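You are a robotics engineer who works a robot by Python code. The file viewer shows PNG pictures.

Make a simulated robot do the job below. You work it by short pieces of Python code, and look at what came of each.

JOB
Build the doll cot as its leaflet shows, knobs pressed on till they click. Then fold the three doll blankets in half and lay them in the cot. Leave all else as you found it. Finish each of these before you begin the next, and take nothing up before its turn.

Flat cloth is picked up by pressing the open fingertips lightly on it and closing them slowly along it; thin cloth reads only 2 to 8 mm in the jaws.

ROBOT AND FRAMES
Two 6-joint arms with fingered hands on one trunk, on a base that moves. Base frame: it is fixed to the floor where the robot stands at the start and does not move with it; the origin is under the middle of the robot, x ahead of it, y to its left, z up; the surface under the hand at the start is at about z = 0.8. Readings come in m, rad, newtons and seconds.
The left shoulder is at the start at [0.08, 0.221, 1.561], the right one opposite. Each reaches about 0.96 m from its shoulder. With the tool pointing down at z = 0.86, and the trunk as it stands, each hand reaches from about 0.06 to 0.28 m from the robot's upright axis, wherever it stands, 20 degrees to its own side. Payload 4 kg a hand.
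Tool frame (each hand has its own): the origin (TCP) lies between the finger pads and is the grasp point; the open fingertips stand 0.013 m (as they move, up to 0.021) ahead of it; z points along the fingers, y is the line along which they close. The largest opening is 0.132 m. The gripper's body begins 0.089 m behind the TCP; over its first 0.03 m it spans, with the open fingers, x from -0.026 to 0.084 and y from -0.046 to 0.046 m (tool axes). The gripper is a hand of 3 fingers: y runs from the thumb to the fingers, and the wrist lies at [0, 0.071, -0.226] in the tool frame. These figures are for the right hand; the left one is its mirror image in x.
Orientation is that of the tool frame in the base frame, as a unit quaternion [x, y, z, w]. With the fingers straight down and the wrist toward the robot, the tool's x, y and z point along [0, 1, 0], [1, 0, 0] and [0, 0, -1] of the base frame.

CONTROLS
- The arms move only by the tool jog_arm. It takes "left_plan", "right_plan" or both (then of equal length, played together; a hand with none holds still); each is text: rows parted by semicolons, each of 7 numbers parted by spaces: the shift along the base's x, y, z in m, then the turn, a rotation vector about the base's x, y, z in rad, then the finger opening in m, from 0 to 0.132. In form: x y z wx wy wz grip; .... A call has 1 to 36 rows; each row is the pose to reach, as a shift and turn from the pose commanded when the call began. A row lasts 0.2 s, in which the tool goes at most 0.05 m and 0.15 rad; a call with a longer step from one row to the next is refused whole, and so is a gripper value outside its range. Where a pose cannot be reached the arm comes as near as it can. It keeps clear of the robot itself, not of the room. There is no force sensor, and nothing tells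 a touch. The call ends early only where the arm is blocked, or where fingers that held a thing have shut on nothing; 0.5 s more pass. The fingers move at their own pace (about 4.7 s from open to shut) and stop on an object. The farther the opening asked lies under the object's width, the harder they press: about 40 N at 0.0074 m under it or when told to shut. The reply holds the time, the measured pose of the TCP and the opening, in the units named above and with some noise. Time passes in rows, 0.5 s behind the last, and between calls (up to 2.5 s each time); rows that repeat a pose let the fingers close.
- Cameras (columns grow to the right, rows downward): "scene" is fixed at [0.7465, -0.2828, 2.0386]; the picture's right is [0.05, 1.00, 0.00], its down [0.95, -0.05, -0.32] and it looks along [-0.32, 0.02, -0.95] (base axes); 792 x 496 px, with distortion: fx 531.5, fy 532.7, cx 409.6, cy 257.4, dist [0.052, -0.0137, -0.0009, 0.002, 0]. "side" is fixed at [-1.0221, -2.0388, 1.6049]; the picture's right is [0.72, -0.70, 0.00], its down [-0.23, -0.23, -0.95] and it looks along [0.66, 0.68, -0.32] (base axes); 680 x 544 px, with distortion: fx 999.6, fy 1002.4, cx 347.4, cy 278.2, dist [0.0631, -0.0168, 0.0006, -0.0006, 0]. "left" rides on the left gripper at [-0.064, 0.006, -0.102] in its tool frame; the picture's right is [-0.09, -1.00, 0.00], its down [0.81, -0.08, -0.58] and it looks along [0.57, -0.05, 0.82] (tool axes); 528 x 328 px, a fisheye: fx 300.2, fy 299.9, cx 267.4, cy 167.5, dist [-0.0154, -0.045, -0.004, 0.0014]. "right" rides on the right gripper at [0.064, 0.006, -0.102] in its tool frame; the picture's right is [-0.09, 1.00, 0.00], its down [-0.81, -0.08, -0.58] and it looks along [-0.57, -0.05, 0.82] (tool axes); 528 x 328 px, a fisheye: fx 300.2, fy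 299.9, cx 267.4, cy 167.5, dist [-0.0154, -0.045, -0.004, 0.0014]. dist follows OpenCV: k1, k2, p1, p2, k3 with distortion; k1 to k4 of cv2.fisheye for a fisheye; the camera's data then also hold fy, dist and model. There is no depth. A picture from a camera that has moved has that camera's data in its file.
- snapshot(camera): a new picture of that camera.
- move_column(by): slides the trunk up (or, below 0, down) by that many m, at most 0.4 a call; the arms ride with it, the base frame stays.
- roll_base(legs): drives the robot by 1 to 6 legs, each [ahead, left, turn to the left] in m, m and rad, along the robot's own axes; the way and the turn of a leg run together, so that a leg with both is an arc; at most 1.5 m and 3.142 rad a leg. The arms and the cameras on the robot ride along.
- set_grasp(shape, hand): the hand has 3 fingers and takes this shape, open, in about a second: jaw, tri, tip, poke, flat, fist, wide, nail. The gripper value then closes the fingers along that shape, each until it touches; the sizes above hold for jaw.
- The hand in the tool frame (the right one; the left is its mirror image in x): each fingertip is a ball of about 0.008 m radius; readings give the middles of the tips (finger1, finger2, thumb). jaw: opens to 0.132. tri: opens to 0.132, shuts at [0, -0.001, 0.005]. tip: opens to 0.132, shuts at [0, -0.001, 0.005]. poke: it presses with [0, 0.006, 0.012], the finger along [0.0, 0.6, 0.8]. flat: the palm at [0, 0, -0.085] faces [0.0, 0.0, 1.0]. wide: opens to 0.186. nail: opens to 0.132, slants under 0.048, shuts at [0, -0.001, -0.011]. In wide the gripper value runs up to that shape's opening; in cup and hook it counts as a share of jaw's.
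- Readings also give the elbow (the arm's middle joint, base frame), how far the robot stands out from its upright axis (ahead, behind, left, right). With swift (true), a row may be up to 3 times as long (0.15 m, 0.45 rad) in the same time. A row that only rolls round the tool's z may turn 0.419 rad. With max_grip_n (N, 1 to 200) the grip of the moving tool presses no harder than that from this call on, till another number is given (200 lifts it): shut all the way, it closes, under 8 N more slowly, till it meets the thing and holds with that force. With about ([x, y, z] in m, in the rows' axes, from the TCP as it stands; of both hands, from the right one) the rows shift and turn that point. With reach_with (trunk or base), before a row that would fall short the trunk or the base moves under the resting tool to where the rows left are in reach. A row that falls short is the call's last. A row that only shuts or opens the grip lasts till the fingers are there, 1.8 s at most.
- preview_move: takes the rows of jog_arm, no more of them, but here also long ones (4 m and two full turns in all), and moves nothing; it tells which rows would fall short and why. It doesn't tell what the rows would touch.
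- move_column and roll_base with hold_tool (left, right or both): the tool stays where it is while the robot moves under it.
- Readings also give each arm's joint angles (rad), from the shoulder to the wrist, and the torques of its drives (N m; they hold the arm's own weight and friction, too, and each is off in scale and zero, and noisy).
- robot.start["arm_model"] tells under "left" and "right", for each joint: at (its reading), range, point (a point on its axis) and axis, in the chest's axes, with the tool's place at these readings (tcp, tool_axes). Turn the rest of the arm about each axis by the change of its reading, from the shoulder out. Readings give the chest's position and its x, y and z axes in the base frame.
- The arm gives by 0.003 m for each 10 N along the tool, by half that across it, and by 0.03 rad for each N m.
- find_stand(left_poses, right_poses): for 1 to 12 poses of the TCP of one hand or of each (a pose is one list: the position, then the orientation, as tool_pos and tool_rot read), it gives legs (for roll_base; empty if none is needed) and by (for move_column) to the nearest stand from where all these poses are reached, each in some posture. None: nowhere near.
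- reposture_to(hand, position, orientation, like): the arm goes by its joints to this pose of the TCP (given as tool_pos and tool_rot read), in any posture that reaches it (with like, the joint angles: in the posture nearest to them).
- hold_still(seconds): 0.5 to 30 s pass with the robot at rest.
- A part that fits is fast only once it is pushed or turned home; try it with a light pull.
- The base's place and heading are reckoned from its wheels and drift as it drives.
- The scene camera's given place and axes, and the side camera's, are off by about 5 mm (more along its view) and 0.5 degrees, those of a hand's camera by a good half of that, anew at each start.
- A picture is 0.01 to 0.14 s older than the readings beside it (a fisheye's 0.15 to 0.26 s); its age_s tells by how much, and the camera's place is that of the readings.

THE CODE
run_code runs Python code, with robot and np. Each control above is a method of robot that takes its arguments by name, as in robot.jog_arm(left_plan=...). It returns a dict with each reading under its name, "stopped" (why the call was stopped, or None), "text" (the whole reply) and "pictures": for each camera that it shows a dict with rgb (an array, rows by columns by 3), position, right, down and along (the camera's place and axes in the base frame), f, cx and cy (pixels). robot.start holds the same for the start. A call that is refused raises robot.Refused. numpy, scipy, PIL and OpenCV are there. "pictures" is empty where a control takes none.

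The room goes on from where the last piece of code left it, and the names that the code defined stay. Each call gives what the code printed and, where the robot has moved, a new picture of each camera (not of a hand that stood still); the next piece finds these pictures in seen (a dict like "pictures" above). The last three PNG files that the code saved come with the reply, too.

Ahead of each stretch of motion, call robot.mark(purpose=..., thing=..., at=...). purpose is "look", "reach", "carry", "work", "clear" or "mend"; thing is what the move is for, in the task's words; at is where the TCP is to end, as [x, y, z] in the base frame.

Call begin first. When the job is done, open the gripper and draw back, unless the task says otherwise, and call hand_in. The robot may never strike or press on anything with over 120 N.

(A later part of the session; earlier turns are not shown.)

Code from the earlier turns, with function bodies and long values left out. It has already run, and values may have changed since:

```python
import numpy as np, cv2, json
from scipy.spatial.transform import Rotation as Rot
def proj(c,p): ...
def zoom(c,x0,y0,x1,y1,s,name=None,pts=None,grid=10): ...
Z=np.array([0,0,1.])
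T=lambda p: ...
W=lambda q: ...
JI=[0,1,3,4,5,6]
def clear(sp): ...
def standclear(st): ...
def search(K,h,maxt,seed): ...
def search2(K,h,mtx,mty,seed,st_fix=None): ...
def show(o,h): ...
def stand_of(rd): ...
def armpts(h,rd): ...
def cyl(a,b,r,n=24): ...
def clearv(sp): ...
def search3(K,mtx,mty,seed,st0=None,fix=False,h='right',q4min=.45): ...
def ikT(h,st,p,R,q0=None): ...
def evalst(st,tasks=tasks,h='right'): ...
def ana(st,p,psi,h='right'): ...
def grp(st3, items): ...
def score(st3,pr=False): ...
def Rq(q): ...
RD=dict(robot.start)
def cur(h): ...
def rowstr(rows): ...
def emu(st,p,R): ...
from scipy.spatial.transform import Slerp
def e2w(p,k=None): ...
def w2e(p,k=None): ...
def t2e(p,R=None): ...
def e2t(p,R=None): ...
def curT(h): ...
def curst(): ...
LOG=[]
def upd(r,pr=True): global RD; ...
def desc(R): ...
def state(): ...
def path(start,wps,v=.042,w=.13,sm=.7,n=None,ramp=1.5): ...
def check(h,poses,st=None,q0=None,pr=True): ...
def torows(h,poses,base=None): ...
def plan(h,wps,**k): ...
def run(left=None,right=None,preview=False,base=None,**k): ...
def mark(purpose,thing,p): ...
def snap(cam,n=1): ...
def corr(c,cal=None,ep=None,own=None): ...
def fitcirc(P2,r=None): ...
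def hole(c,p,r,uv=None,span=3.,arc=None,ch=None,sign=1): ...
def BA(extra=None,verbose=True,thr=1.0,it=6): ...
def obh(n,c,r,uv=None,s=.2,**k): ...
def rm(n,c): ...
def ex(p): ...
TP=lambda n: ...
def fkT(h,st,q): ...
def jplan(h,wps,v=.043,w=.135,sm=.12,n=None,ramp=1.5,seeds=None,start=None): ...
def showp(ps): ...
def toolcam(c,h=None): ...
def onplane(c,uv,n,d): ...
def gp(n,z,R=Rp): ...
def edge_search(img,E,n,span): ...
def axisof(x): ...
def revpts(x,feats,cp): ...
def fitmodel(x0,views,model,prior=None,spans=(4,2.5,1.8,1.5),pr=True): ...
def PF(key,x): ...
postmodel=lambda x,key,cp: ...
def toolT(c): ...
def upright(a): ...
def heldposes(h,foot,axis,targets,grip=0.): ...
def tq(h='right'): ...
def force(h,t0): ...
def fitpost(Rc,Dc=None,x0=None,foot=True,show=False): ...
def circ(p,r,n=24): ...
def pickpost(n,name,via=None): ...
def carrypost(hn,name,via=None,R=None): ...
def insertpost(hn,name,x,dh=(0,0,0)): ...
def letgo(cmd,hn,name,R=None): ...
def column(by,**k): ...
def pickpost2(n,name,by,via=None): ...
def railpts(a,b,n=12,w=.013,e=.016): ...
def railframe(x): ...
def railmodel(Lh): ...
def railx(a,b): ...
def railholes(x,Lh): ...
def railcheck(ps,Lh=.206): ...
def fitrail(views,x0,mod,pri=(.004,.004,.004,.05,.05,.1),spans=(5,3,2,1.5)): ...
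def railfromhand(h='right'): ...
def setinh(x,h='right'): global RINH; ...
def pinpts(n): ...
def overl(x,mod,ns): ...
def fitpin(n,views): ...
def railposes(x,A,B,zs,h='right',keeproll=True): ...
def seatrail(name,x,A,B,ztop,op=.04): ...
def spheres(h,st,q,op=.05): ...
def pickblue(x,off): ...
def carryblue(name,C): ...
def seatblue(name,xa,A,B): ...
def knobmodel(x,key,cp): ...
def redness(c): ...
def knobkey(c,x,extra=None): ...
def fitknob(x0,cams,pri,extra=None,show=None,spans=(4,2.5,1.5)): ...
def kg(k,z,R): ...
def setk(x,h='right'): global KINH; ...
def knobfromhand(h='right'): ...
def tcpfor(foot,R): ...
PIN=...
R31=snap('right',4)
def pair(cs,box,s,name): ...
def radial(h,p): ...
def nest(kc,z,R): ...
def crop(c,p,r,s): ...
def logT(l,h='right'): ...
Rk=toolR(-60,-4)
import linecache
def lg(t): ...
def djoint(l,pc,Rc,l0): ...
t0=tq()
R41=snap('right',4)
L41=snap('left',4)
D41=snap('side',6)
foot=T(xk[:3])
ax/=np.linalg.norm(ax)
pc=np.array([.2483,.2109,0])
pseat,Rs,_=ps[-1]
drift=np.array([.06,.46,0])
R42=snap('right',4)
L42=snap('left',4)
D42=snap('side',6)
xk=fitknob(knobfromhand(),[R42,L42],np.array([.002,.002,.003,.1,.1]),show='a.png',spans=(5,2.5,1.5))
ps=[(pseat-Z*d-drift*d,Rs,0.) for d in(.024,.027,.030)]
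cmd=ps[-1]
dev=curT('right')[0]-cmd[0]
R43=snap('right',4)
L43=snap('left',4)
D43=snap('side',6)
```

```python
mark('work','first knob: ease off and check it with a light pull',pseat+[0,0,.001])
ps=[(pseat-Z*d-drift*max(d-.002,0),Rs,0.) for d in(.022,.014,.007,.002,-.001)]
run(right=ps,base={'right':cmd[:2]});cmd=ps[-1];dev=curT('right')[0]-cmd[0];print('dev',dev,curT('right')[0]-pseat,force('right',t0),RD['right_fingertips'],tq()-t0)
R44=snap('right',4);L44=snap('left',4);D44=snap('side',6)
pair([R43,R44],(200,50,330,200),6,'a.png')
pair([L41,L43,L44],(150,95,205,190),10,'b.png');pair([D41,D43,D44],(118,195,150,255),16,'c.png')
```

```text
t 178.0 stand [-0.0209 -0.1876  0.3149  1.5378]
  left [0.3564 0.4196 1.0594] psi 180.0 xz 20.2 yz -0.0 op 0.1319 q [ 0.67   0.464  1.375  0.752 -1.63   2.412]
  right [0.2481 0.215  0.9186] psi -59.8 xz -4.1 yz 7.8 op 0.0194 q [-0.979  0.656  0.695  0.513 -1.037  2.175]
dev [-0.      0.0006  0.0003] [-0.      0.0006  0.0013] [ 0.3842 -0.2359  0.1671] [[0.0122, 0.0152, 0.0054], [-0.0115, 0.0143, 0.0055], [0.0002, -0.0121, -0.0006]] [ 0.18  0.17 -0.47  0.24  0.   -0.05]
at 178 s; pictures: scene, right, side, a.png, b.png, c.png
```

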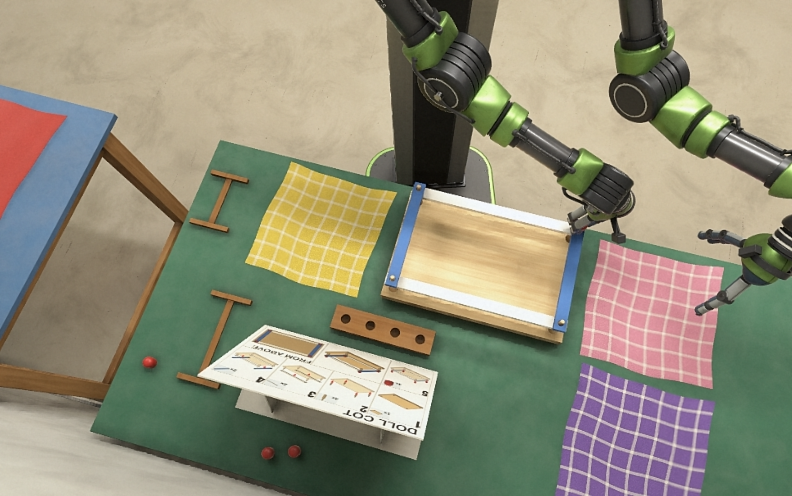

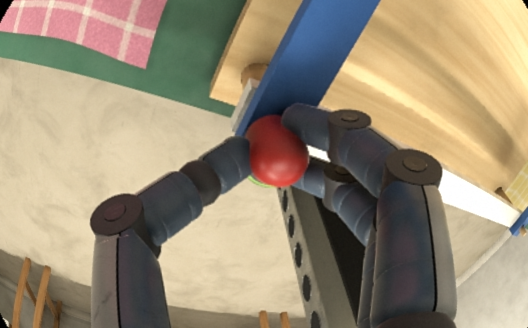

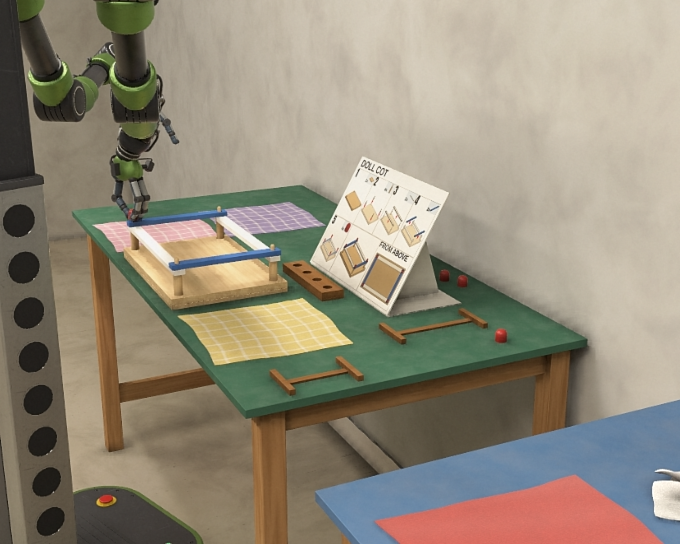

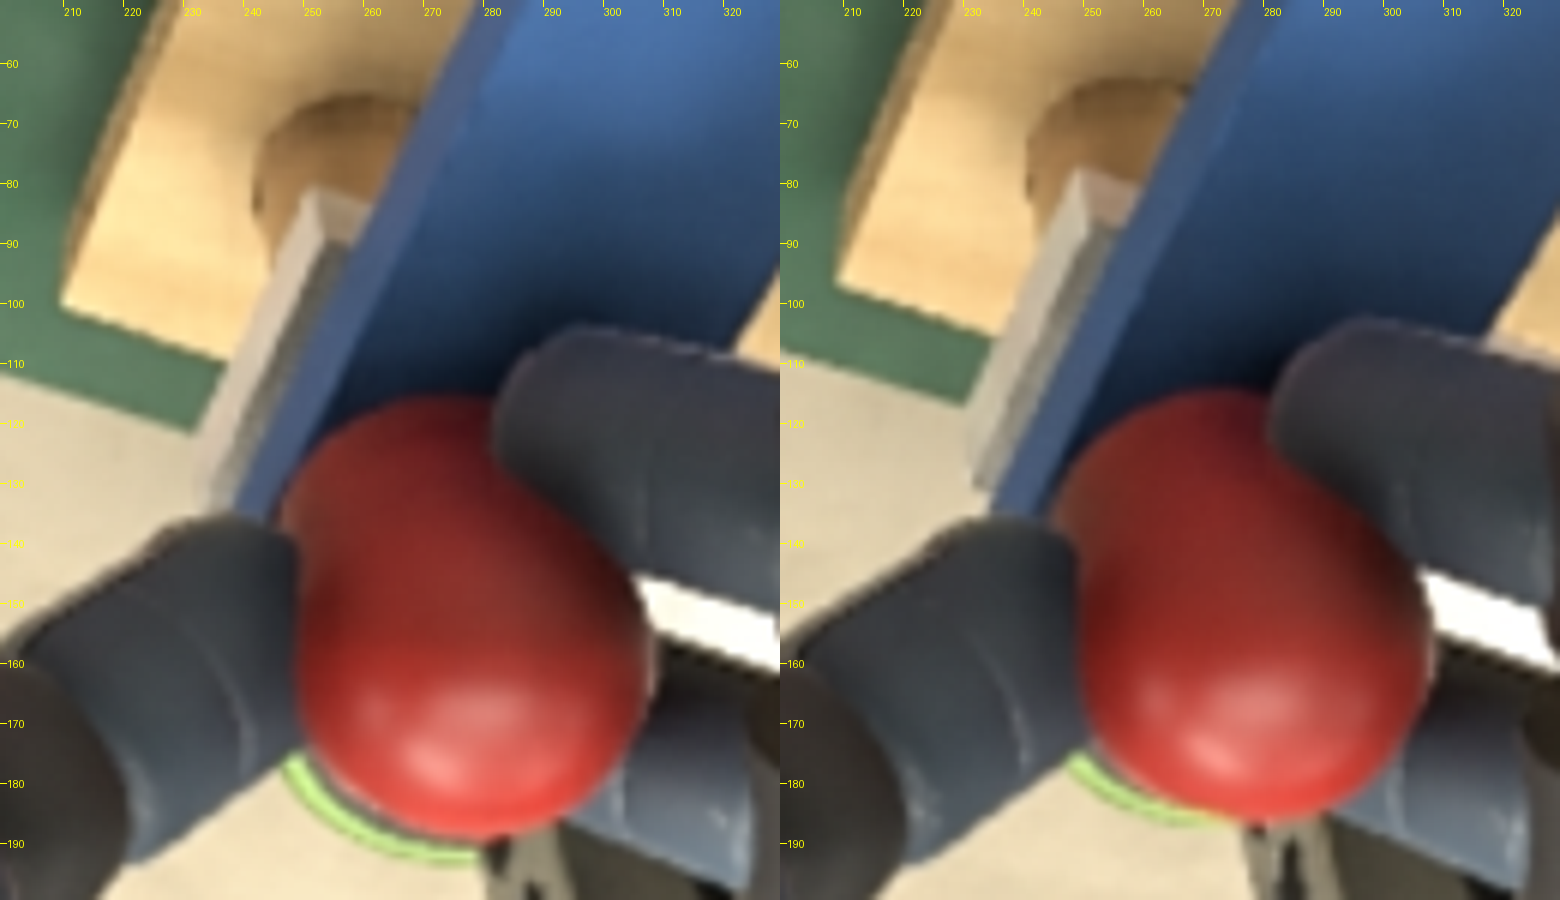

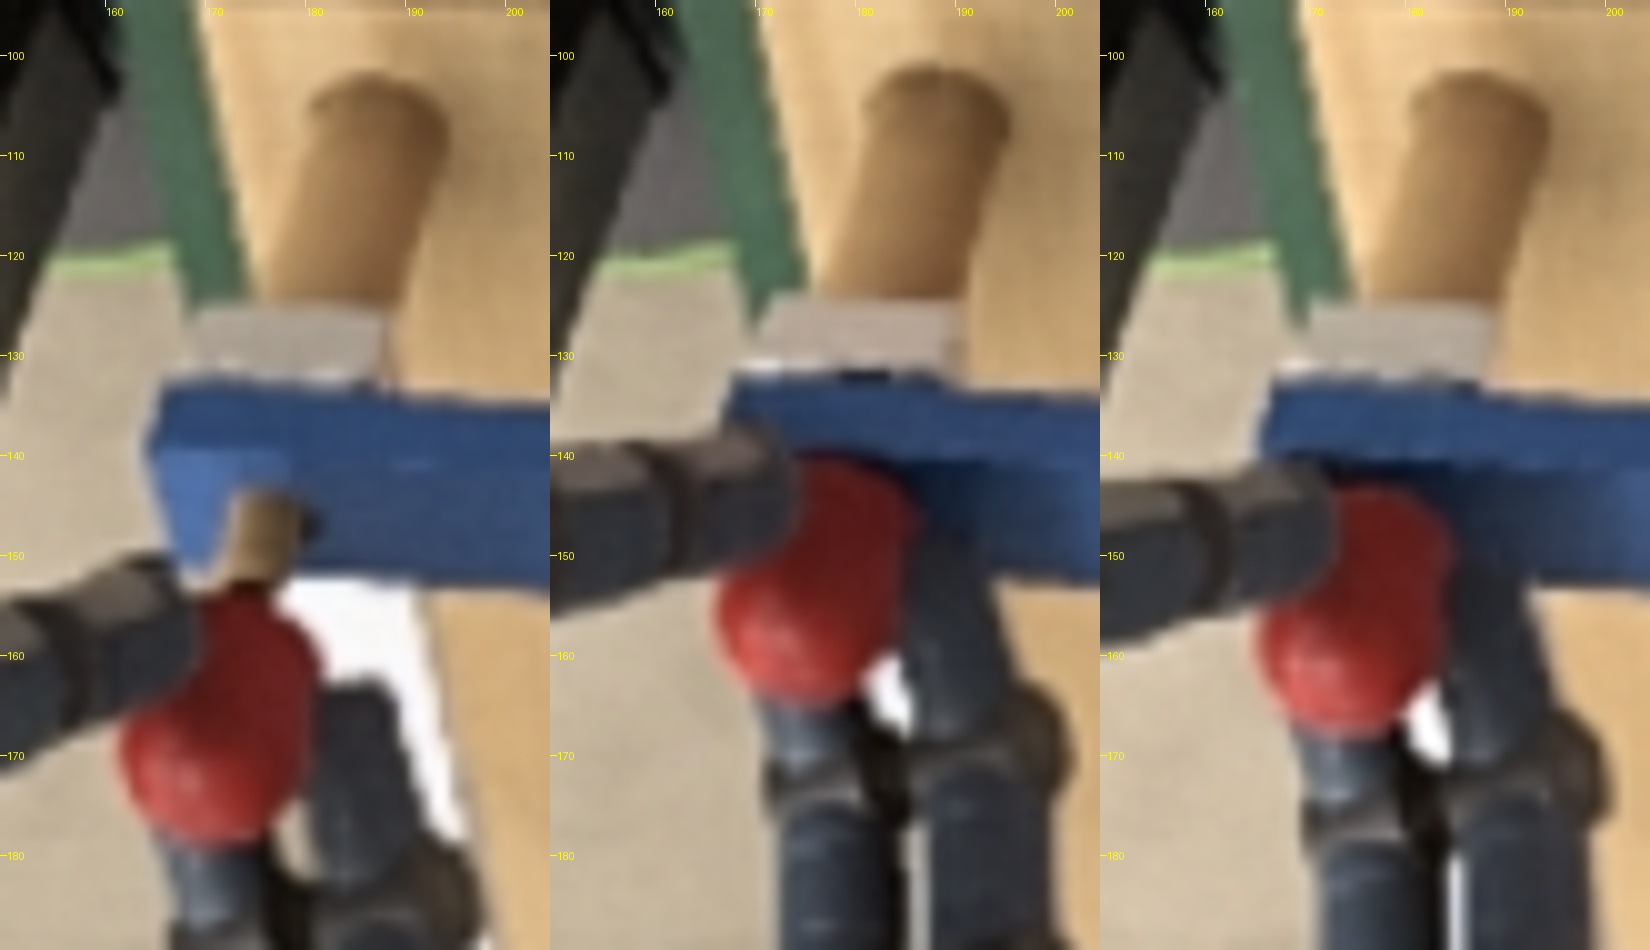

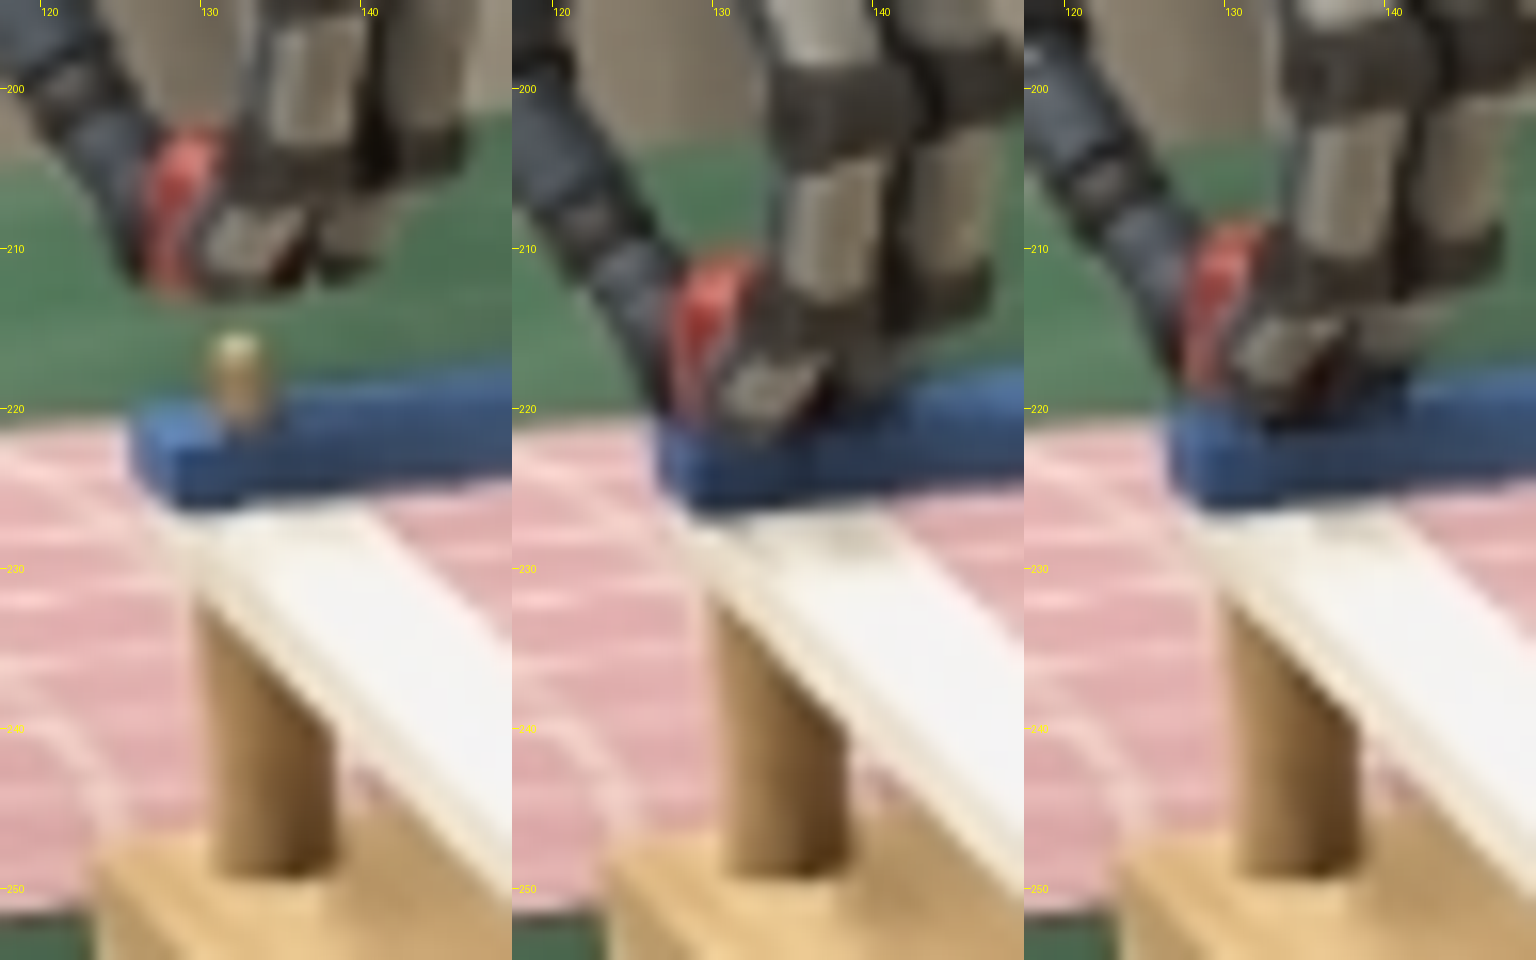

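```python
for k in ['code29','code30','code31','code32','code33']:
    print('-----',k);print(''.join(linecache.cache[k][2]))
for l in LOG[:22]:
    try:
        print(l['time_s'],l['right_tool_pos'],l['right_opening'],np.array(l['right_joint torques'])[JI],l['stopped'])
    except Exception as e: print('err',e)
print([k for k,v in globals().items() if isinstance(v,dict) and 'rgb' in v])
```

```text
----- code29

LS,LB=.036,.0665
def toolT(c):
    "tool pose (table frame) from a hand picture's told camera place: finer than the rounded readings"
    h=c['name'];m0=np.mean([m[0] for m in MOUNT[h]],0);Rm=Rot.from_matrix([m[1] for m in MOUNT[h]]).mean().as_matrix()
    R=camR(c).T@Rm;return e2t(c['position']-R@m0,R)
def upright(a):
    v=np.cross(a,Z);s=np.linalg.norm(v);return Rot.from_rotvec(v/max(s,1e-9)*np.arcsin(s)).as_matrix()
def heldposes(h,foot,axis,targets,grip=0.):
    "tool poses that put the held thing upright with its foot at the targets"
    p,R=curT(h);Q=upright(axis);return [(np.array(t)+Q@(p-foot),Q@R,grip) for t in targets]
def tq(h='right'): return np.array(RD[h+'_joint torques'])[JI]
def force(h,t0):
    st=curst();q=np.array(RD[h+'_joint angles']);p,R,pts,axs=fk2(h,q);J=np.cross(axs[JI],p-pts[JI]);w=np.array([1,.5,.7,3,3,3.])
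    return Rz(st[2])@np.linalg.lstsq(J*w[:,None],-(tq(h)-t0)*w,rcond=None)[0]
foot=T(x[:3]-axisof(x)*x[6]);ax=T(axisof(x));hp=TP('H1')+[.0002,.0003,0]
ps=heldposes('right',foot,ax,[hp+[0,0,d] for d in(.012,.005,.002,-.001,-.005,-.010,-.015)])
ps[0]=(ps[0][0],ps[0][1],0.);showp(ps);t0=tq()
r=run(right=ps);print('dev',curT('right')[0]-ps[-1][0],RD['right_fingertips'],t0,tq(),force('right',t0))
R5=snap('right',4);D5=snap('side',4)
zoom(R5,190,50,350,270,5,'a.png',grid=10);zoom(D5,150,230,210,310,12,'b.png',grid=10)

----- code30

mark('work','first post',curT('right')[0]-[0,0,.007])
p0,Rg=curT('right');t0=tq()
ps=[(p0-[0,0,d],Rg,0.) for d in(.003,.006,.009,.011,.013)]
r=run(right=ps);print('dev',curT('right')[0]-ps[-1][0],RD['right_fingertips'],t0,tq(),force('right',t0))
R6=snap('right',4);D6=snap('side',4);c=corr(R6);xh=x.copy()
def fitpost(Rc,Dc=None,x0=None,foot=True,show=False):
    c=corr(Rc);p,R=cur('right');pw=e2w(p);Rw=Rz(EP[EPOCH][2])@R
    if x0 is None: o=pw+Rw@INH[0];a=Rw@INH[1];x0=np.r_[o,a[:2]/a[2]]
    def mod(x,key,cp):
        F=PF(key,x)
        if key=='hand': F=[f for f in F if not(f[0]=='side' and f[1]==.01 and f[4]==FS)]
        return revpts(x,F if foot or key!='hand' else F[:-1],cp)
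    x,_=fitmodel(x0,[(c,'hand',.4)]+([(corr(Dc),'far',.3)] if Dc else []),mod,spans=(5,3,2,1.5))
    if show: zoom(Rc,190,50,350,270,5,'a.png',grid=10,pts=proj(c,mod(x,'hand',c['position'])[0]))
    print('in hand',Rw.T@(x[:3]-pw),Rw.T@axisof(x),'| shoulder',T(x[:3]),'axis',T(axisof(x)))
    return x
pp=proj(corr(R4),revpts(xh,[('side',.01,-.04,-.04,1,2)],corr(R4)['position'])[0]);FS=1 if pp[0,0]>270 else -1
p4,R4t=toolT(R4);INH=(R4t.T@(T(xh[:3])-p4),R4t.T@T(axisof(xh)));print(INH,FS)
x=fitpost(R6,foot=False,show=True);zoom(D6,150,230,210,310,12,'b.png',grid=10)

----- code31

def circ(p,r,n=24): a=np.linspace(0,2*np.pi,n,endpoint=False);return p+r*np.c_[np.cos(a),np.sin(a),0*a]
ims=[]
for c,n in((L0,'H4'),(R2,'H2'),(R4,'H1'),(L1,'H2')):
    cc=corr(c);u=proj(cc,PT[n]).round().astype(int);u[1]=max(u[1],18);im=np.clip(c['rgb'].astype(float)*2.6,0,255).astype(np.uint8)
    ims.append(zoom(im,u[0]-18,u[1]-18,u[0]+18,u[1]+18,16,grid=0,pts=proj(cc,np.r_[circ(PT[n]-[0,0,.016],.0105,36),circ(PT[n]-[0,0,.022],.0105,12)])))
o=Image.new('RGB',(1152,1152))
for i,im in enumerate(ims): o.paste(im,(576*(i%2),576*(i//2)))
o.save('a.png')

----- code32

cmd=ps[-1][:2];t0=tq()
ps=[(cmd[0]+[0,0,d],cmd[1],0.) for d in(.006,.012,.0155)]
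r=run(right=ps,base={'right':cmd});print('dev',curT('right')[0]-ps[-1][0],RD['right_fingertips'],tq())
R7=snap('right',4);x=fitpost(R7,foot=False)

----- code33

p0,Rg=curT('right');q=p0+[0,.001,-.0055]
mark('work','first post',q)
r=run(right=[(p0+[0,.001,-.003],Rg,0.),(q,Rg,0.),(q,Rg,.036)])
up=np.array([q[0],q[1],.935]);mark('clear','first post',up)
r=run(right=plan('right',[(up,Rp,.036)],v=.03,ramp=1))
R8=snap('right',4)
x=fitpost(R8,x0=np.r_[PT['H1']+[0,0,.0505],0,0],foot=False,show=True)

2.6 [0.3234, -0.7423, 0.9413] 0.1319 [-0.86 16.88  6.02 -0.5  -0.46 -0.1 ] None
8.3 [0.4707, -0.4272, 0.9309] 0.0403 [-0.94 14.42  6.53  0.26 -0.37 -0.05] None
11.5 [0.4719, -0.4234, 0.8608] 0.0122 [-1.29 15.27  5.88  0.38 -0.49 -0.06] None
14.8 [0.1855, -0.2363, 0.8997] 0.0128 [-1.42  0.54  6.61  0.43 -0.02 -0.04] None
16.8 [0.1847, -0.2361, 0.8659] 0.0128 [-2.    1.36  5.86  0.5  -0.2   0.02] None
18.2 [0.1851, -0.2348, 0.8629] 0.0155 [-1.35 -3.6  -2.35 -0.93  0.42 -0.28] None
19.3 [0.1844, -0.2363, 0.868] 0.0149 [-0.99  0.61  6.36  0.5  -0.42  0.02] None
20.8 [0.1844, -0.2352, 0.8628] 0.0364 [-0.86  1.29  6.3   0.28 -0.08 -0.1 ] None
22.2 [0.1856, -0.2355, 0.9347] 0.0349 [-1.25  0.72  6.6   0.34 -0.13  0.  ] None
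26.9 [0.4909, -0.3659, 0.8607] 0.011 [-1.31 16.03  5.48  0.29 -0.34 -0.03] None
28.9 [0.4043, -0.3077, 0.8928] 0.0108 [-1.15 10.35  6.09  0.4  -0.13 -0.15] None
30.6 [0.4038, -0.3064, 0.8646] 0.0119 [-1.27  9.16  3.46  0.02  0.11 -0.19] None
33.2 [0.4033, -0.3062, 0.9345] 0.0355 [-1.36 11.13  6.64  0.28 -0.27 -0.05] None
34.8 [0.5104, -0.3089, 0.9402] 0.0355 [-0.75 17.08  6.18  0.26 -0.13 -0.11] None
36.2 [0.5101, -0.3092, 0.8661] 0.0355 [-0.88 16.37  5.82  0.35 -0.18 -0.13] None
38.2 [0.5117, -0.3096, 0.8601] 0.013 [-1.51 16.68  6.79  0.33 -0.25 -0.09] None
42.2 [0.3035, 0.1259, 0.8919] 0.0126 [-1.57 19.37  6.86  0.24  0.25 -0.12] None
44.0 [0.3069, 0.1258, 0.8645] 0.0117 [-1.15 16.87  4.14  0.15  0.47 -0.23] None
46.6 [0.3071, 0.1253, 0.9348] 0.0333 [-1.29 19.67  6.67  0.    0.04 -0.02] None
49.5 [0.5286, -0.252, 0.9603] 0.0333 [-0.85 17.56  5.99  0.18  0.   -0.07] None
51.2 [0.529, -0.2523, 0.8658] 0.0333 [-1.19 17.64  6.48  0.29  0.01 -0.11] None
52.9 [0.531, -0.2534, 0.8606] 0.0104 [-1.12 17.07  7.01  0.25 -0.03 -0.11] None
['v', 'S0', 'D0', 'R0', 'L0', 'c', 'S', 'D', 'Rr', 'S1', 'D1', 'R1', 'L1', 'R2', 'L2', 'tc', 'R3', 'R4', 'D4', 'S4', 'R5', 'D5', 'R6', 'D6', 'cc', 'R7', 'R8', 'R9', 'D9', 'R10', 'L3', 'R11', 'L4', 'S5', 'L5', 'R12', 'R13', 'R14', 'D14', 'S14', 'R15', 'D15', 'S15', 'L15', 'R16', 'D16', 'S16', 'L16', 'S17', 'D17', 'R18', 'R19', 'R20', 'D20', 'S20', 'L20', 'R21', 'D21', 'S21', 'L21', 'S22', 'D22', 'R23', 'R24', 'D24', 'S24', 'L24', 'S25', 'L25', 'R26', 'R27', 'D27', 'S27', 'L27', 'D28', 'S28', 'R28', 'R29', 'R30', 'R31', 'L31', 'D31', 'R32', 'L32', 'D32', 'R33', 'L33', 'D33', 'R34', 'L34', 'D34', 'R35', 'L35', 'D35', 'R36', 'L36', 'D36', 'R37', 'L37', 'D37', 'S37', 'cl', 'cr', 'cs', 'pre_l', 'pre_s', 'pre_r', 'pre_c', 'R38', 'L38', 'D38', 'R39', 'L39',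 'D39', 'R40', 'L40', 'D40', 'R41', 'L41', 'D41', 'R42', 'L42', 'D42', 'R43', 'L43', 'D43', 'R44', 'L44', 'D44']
at 178 s; pictures: none, as the robot has not moved
```

```python
ps=[(pseat+Z*d,Rs,0.) for d in(.0035,.006)]
mark('work','first knob: light pull',ps[-1][0])
run(right=ps,base={'right':cmd[:2]});cmd=ps[-1];dev=curT('right')[0]-cmd[0];print('dev',dev,curT('right')[0]-pseat,force('right',t0),RD['right_fingertips'],tq()-t0)
R45=snap('right',4);L45=snap('left',4);D45=snap('side',6)
pair([R31,R44,R45],(200,50,330,200),4.5,'a.png')
pair([L41,L44,L45],(150,95,205,190),10,'b.png');pair([D41,D44,D45],(118,195,150,255),16,'c.png')
```

```text
t 179.1 stand [-0.0206 -0.1874  0.315   1.5379]
  left [0.3566 0.42   1.0587] psi 180.0 xz 20.2 yz -0.0 op 0.1319 q [ 0.67   0.464  1.374  0.752 -1.628  2.41 ]
  right [0.2478 0.2152 0.9237] psi -59.8 xz -4.1 yz 7.8 op 0.0191 q [-0.981  0.648  0.728  0.508 -1.056  2.187]
dev [-0.0003  0.0009  0.0004] [-0.0003  0.0009  0.0064] [ 0.3792 -0.1188  0.1138] [[0.0122, 0.0152, 0.0054], [-0.0123, 0.0141, 0.0041], [0.0002, -0.0121, -0.0006]] [-0.25  0.19 -0.25  0.08 -0.01  0.03]
at 179 s; pictures: scene, right, side, a.png, b.png, c.png
```

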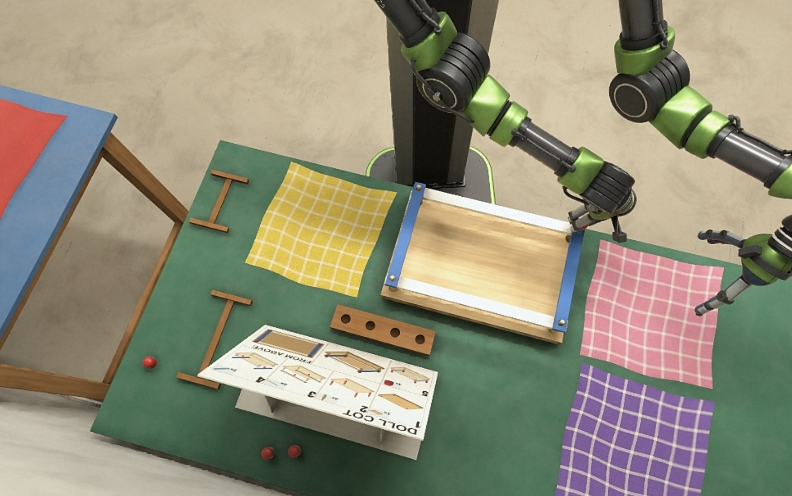

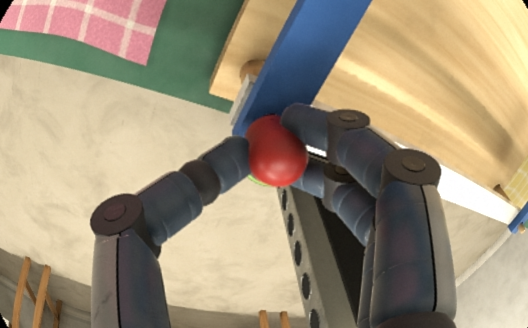

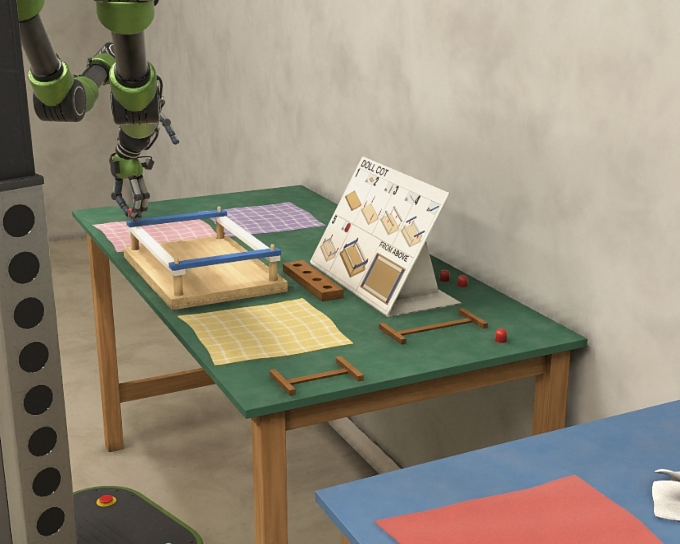

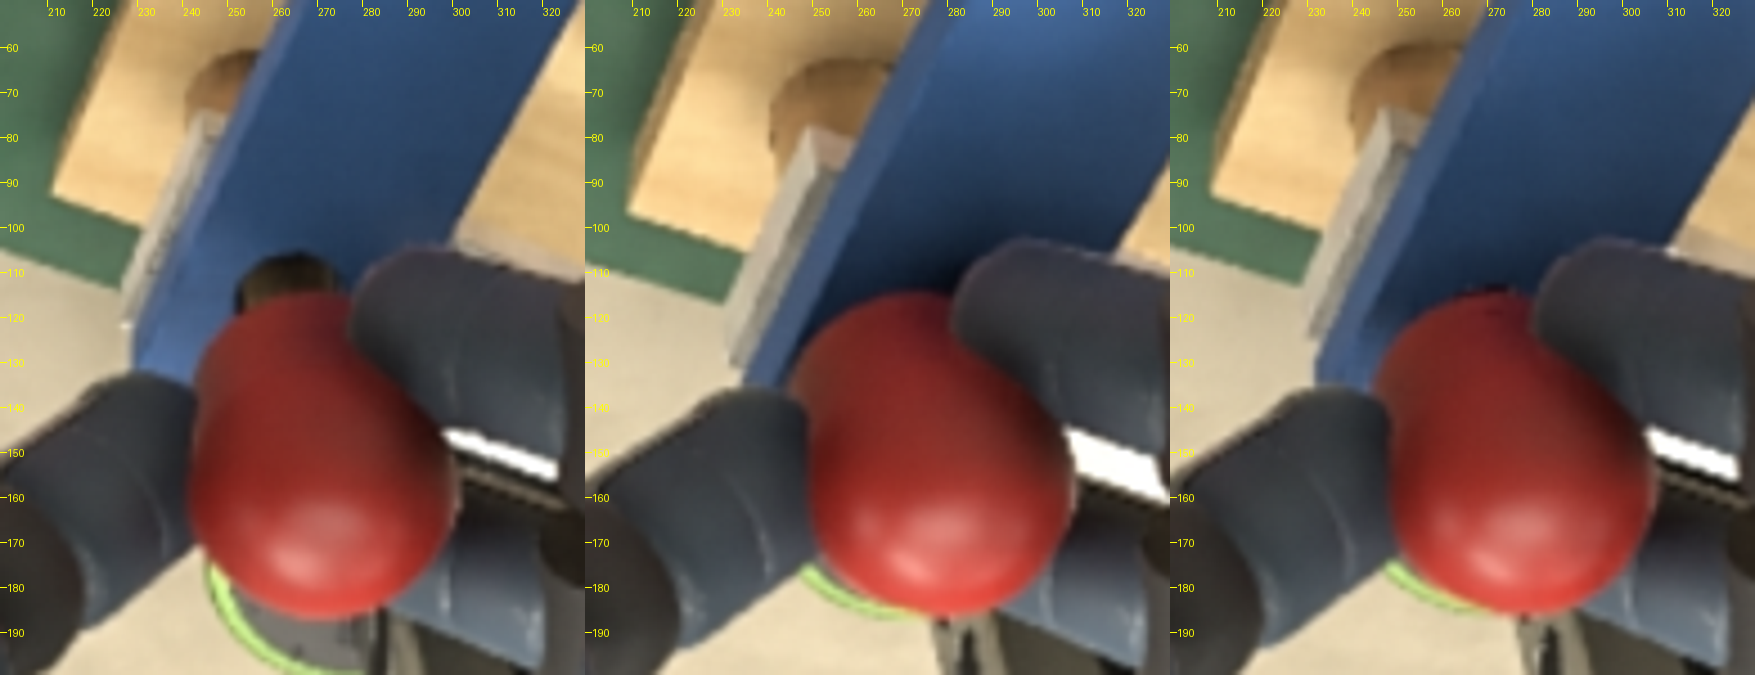

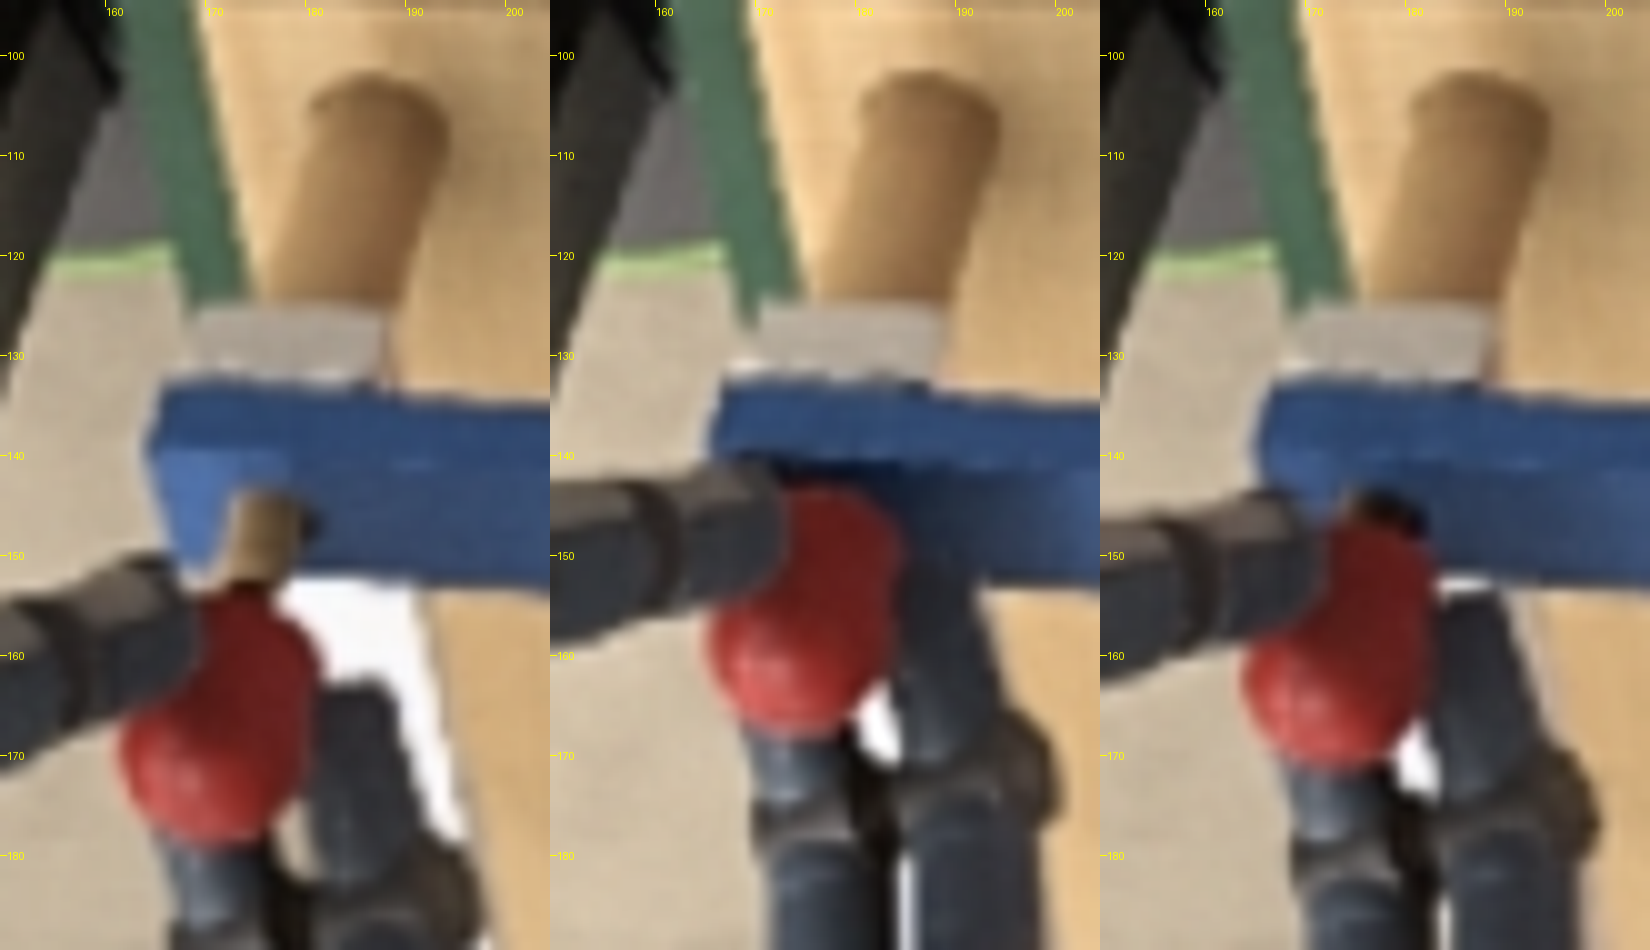

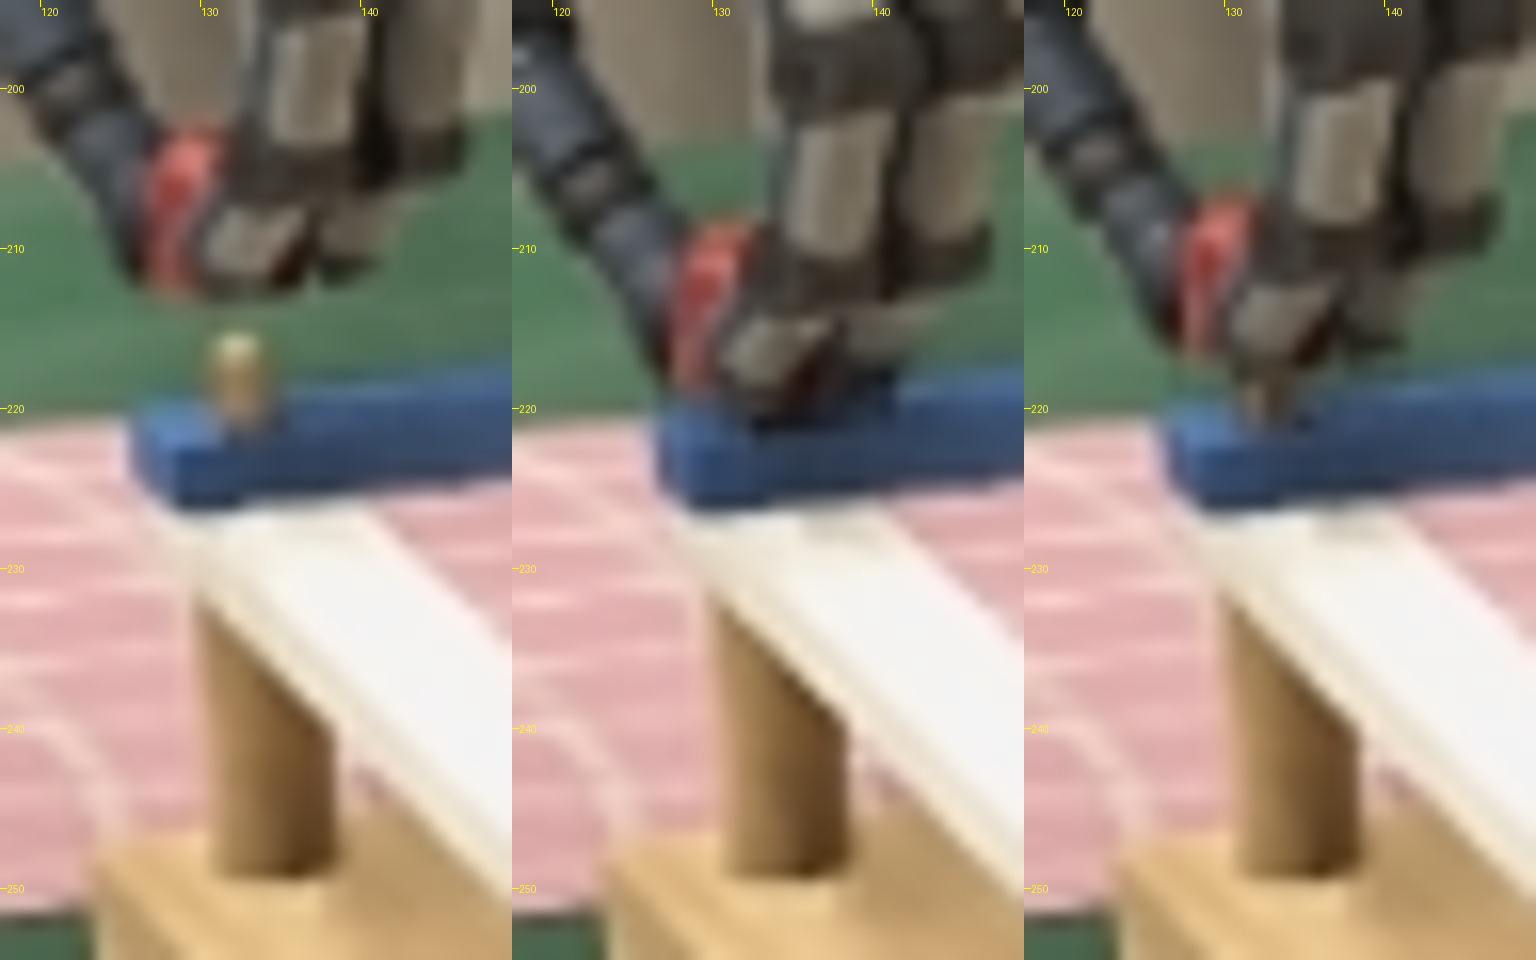

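```python
ps=[(pseat+Z*d,Rs,0.) for d in(.012,.019)]
mark('mend','first knob: lift it clear of the pin',ps[-1][0])
run(right=ps,base={'right':cmd[:2]});cmd=ps[-1];print(RD['right_fingertips'])
TQ=[tq()]
R46=snap('right',6);L46=snap('left',6);D46=snap('side',8)
x0=knobfromhand();x0[2]+=.0025
xk=fitknob(x0,[R46,L46],np.array([.002,.002,.001,.1,.1]),show='a.png',spans=(5,3,1.5));print(T(xk[:3]),T(axisof(xk)))
zoom(R46,220,90,330,200,9,'b.png');zoom(L46,150,130,200,190,16,'c.png')
```

```text
t 180.0 stand [-0.0207 -0.1875  0.315   1.5379]
  left [0.3565 0.4199 1.0587] psi 180.0 xz 20.2 yz -0.0 op 0.1319 q [ 0.67   0.464  1.374  0.752 -1.628  2.41 ]
  right [0.248  0.2151 0.9363] psi -59.8 xz -4.1 yz 7.6 op 0.0191 q [-0.979  0.63   0.798  0.494 -1.101  2.215]
[[0.0122, 0.0152, 0.0054], [-0.012, 0.0138, 0.0054], [0.0002, -0.0121, -0.0006]]
fit [ 0.3019  0.1238  0.9205  0.0277 -0.0991] sd [0.0002 0.0001 0.0003 0.0219 0.0154] med res 0.64 97
[0.2487 0.2113 0.9205] [ 0.0568 -0.0852  0.9947]
at 180 s; pictures: scene, right, side, a.png, b.png, c.png
```

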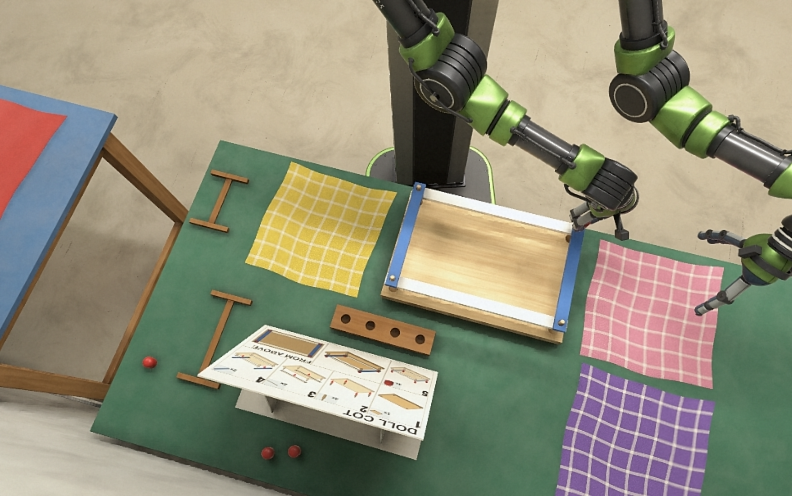

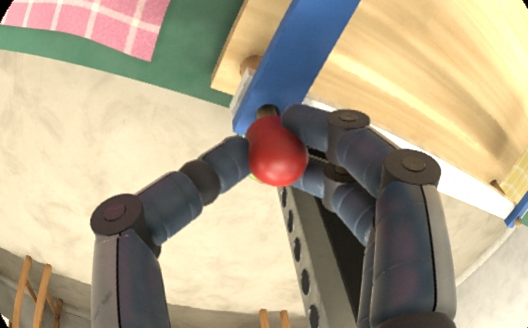

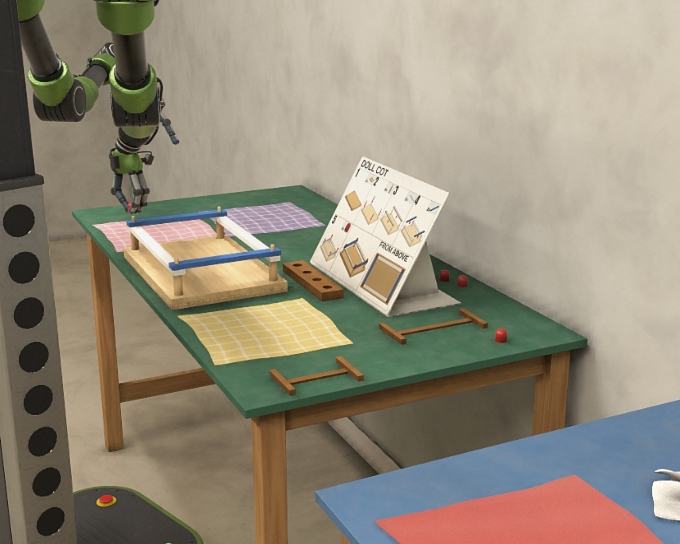

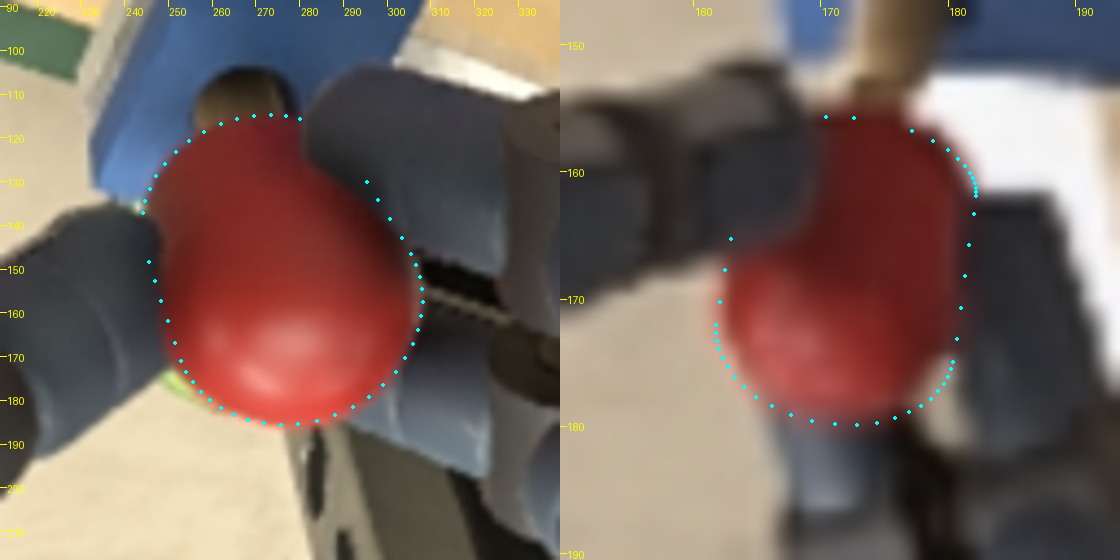

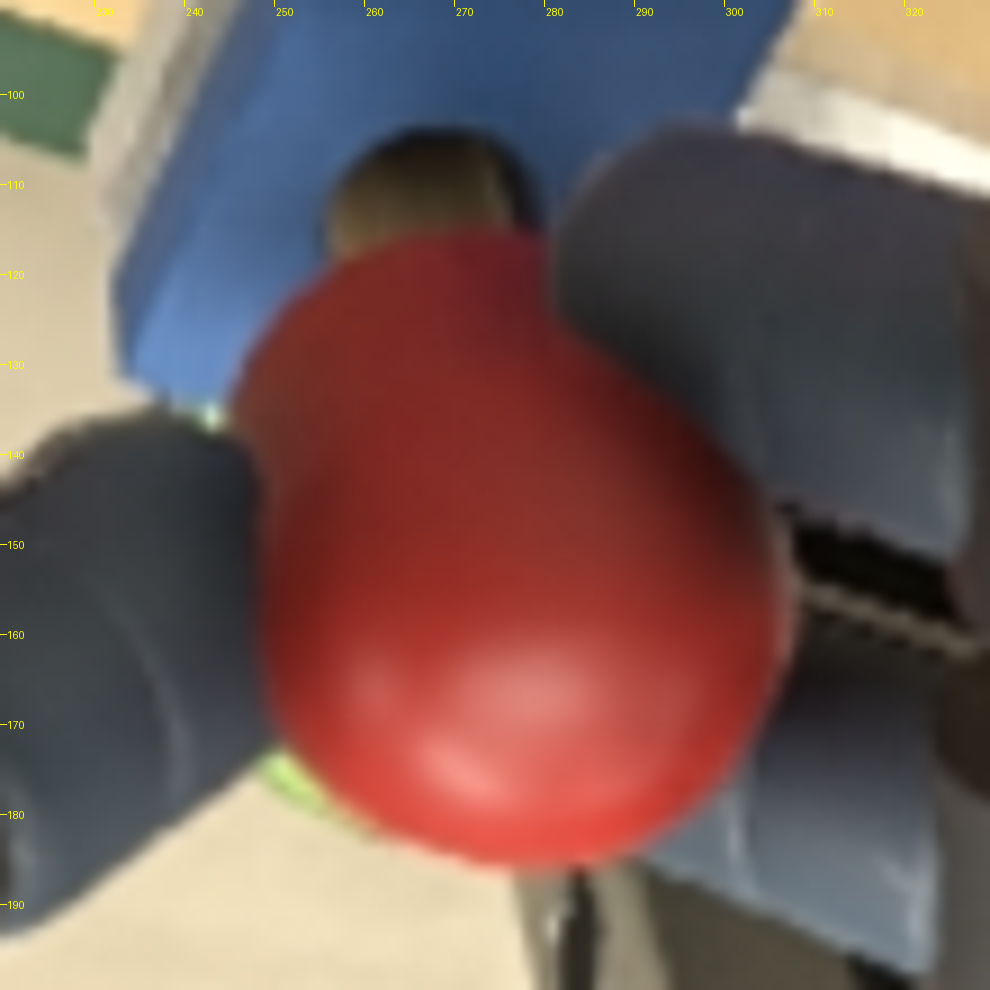

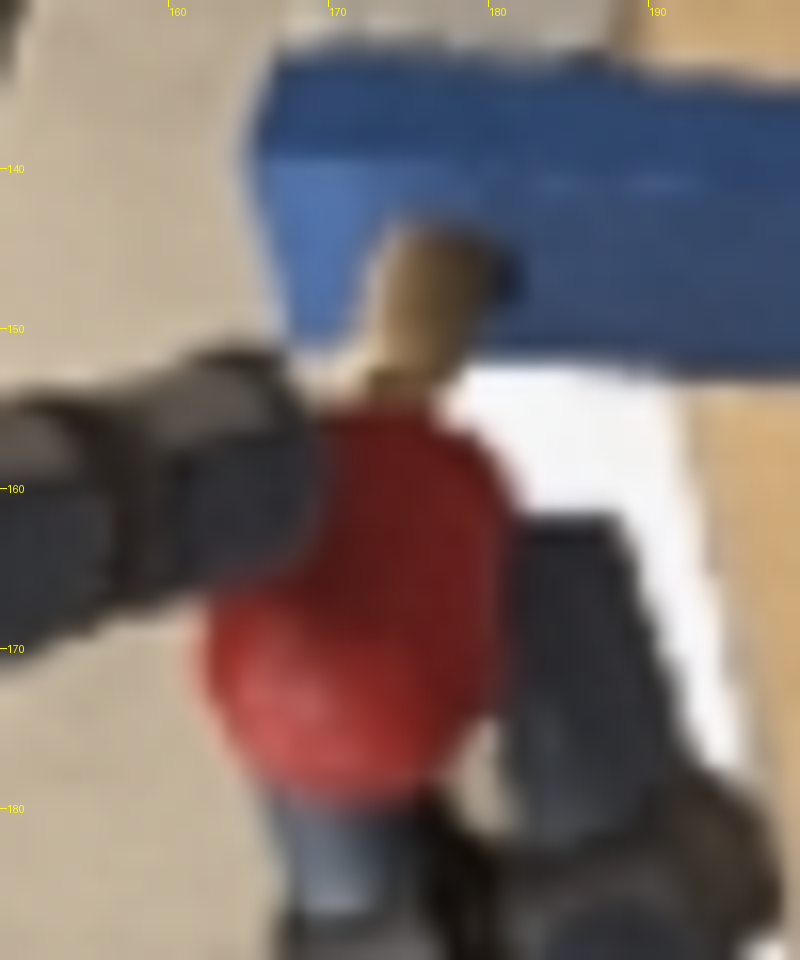

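```python
setk(xk)
foot=T(xk[:3]);ax=np.array([.032,-.058,1]);ax/=np.linalg.norm(ax)
pc=np.array([.2483,.2112,0])
ps=heldposes('right',foot,ax,[pc+[0,0,z] for z in(.916,.911,.906,.902,.8995)])
pseat,Rs,_=ps[-1];print(pseat,desc(Rs))
mark('work','first knob: press it home',pseat)
def rep(tag=''):
    p=curT('right')[0];print(tag,'dev',(p-cmd[0]).round(4),'rel',(p-pseat).round(4),'F',force('right',t0).round(1),(tq()-t0).round(2),RD['right_fingertips'])
t0=(t0+TQ[0])/2
run(right=ps);cmd=ps[-1];rep('A')
R47=snap('right',4);L47=snap('left',6);D47=snap('side',8)
ps=[(pseat-Z*d-drift*d,Rs,0.) for d in(.002,.0035)]
run(right=ps,base={'right':cmd[:2]});cmd=ps[-1];rep('B')
R48=snap('right',4);L48=snap('left',6);D48=snap('side',8)
pair([R46,R47,R48],(220,70,330,200),5,'a.png')
pair([L43,L47,L48],(155,120,195,180),14,'b.png');pair([D43,D47,D48],(120,200,148,232),20,'c.png')
```

```text
knob in hand [-0.0002  0.0015  0.0162] [-0.0642  0.2335 -0.9702]
[0.2471 0.2159 0.9151] psi -59.8 xz -4.2 yz 11.4
t 182.2 stand [-0.0208 -0.1873  0.315   1.5379]
  left [0.3565 0.42   1.0585] psi 180.0 xz 20.2 yz -0.0 op 0.1319 q [ 0.67   0.464  1.374  0.752 -1.628  2.41 ]
  right [0.2473 0.2154 0.9148] psi -59.8 xz -4.3 yz 11.6 op 0.0191 q [-0.998  0.735  0.545  0.464 -1.004  2.194]
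A dev [ 0.0002 -0.0005 -0.0003] rel [ 0.0002 -0.0005 -0.0003] F [-0.5  0.6 -0.2] [ 0.66  0.11 -0.51 -0.06 -0.05  0.07] [[0.0122, 0.0152, 0.0054], [-0.012, 0.0138, 0.0054], [0.0002, -0.0121, -0.0006]]
t 183.1 stand [-0.0213 -0.1883  0.3149  1.538 ]
  left [0.3563 0.4194 1.0587] psi 180.0 xz 20.2 yz -0.0 op 0.1319 q [ 0.67   0.464  1.37   0.752 -1.627  2.41 ]
  right [0.2472 0.215  0.9141] psi -59.9 xz -4.2 yz 11.4 op 0.0191 q [-0.998  0.735  0.541  0.466 -0.998  2.19 ]
B dev [0.0003 0.0006 0.0025] rel [ 0.0001 -0.001  -0.001 ] F [ 0.2 -0.8  7.3] [ 0.03 -2.94 -3.08 -0.04  0.16 -0.05] [[0.0122, 0.0152, 0.0054], [-0.012, 0.0138, 0.0054], [0.0002, -0.0121, -0.0006]]
at 183 s; pictures: scene, right, side, a.png, b.png, c.png
```

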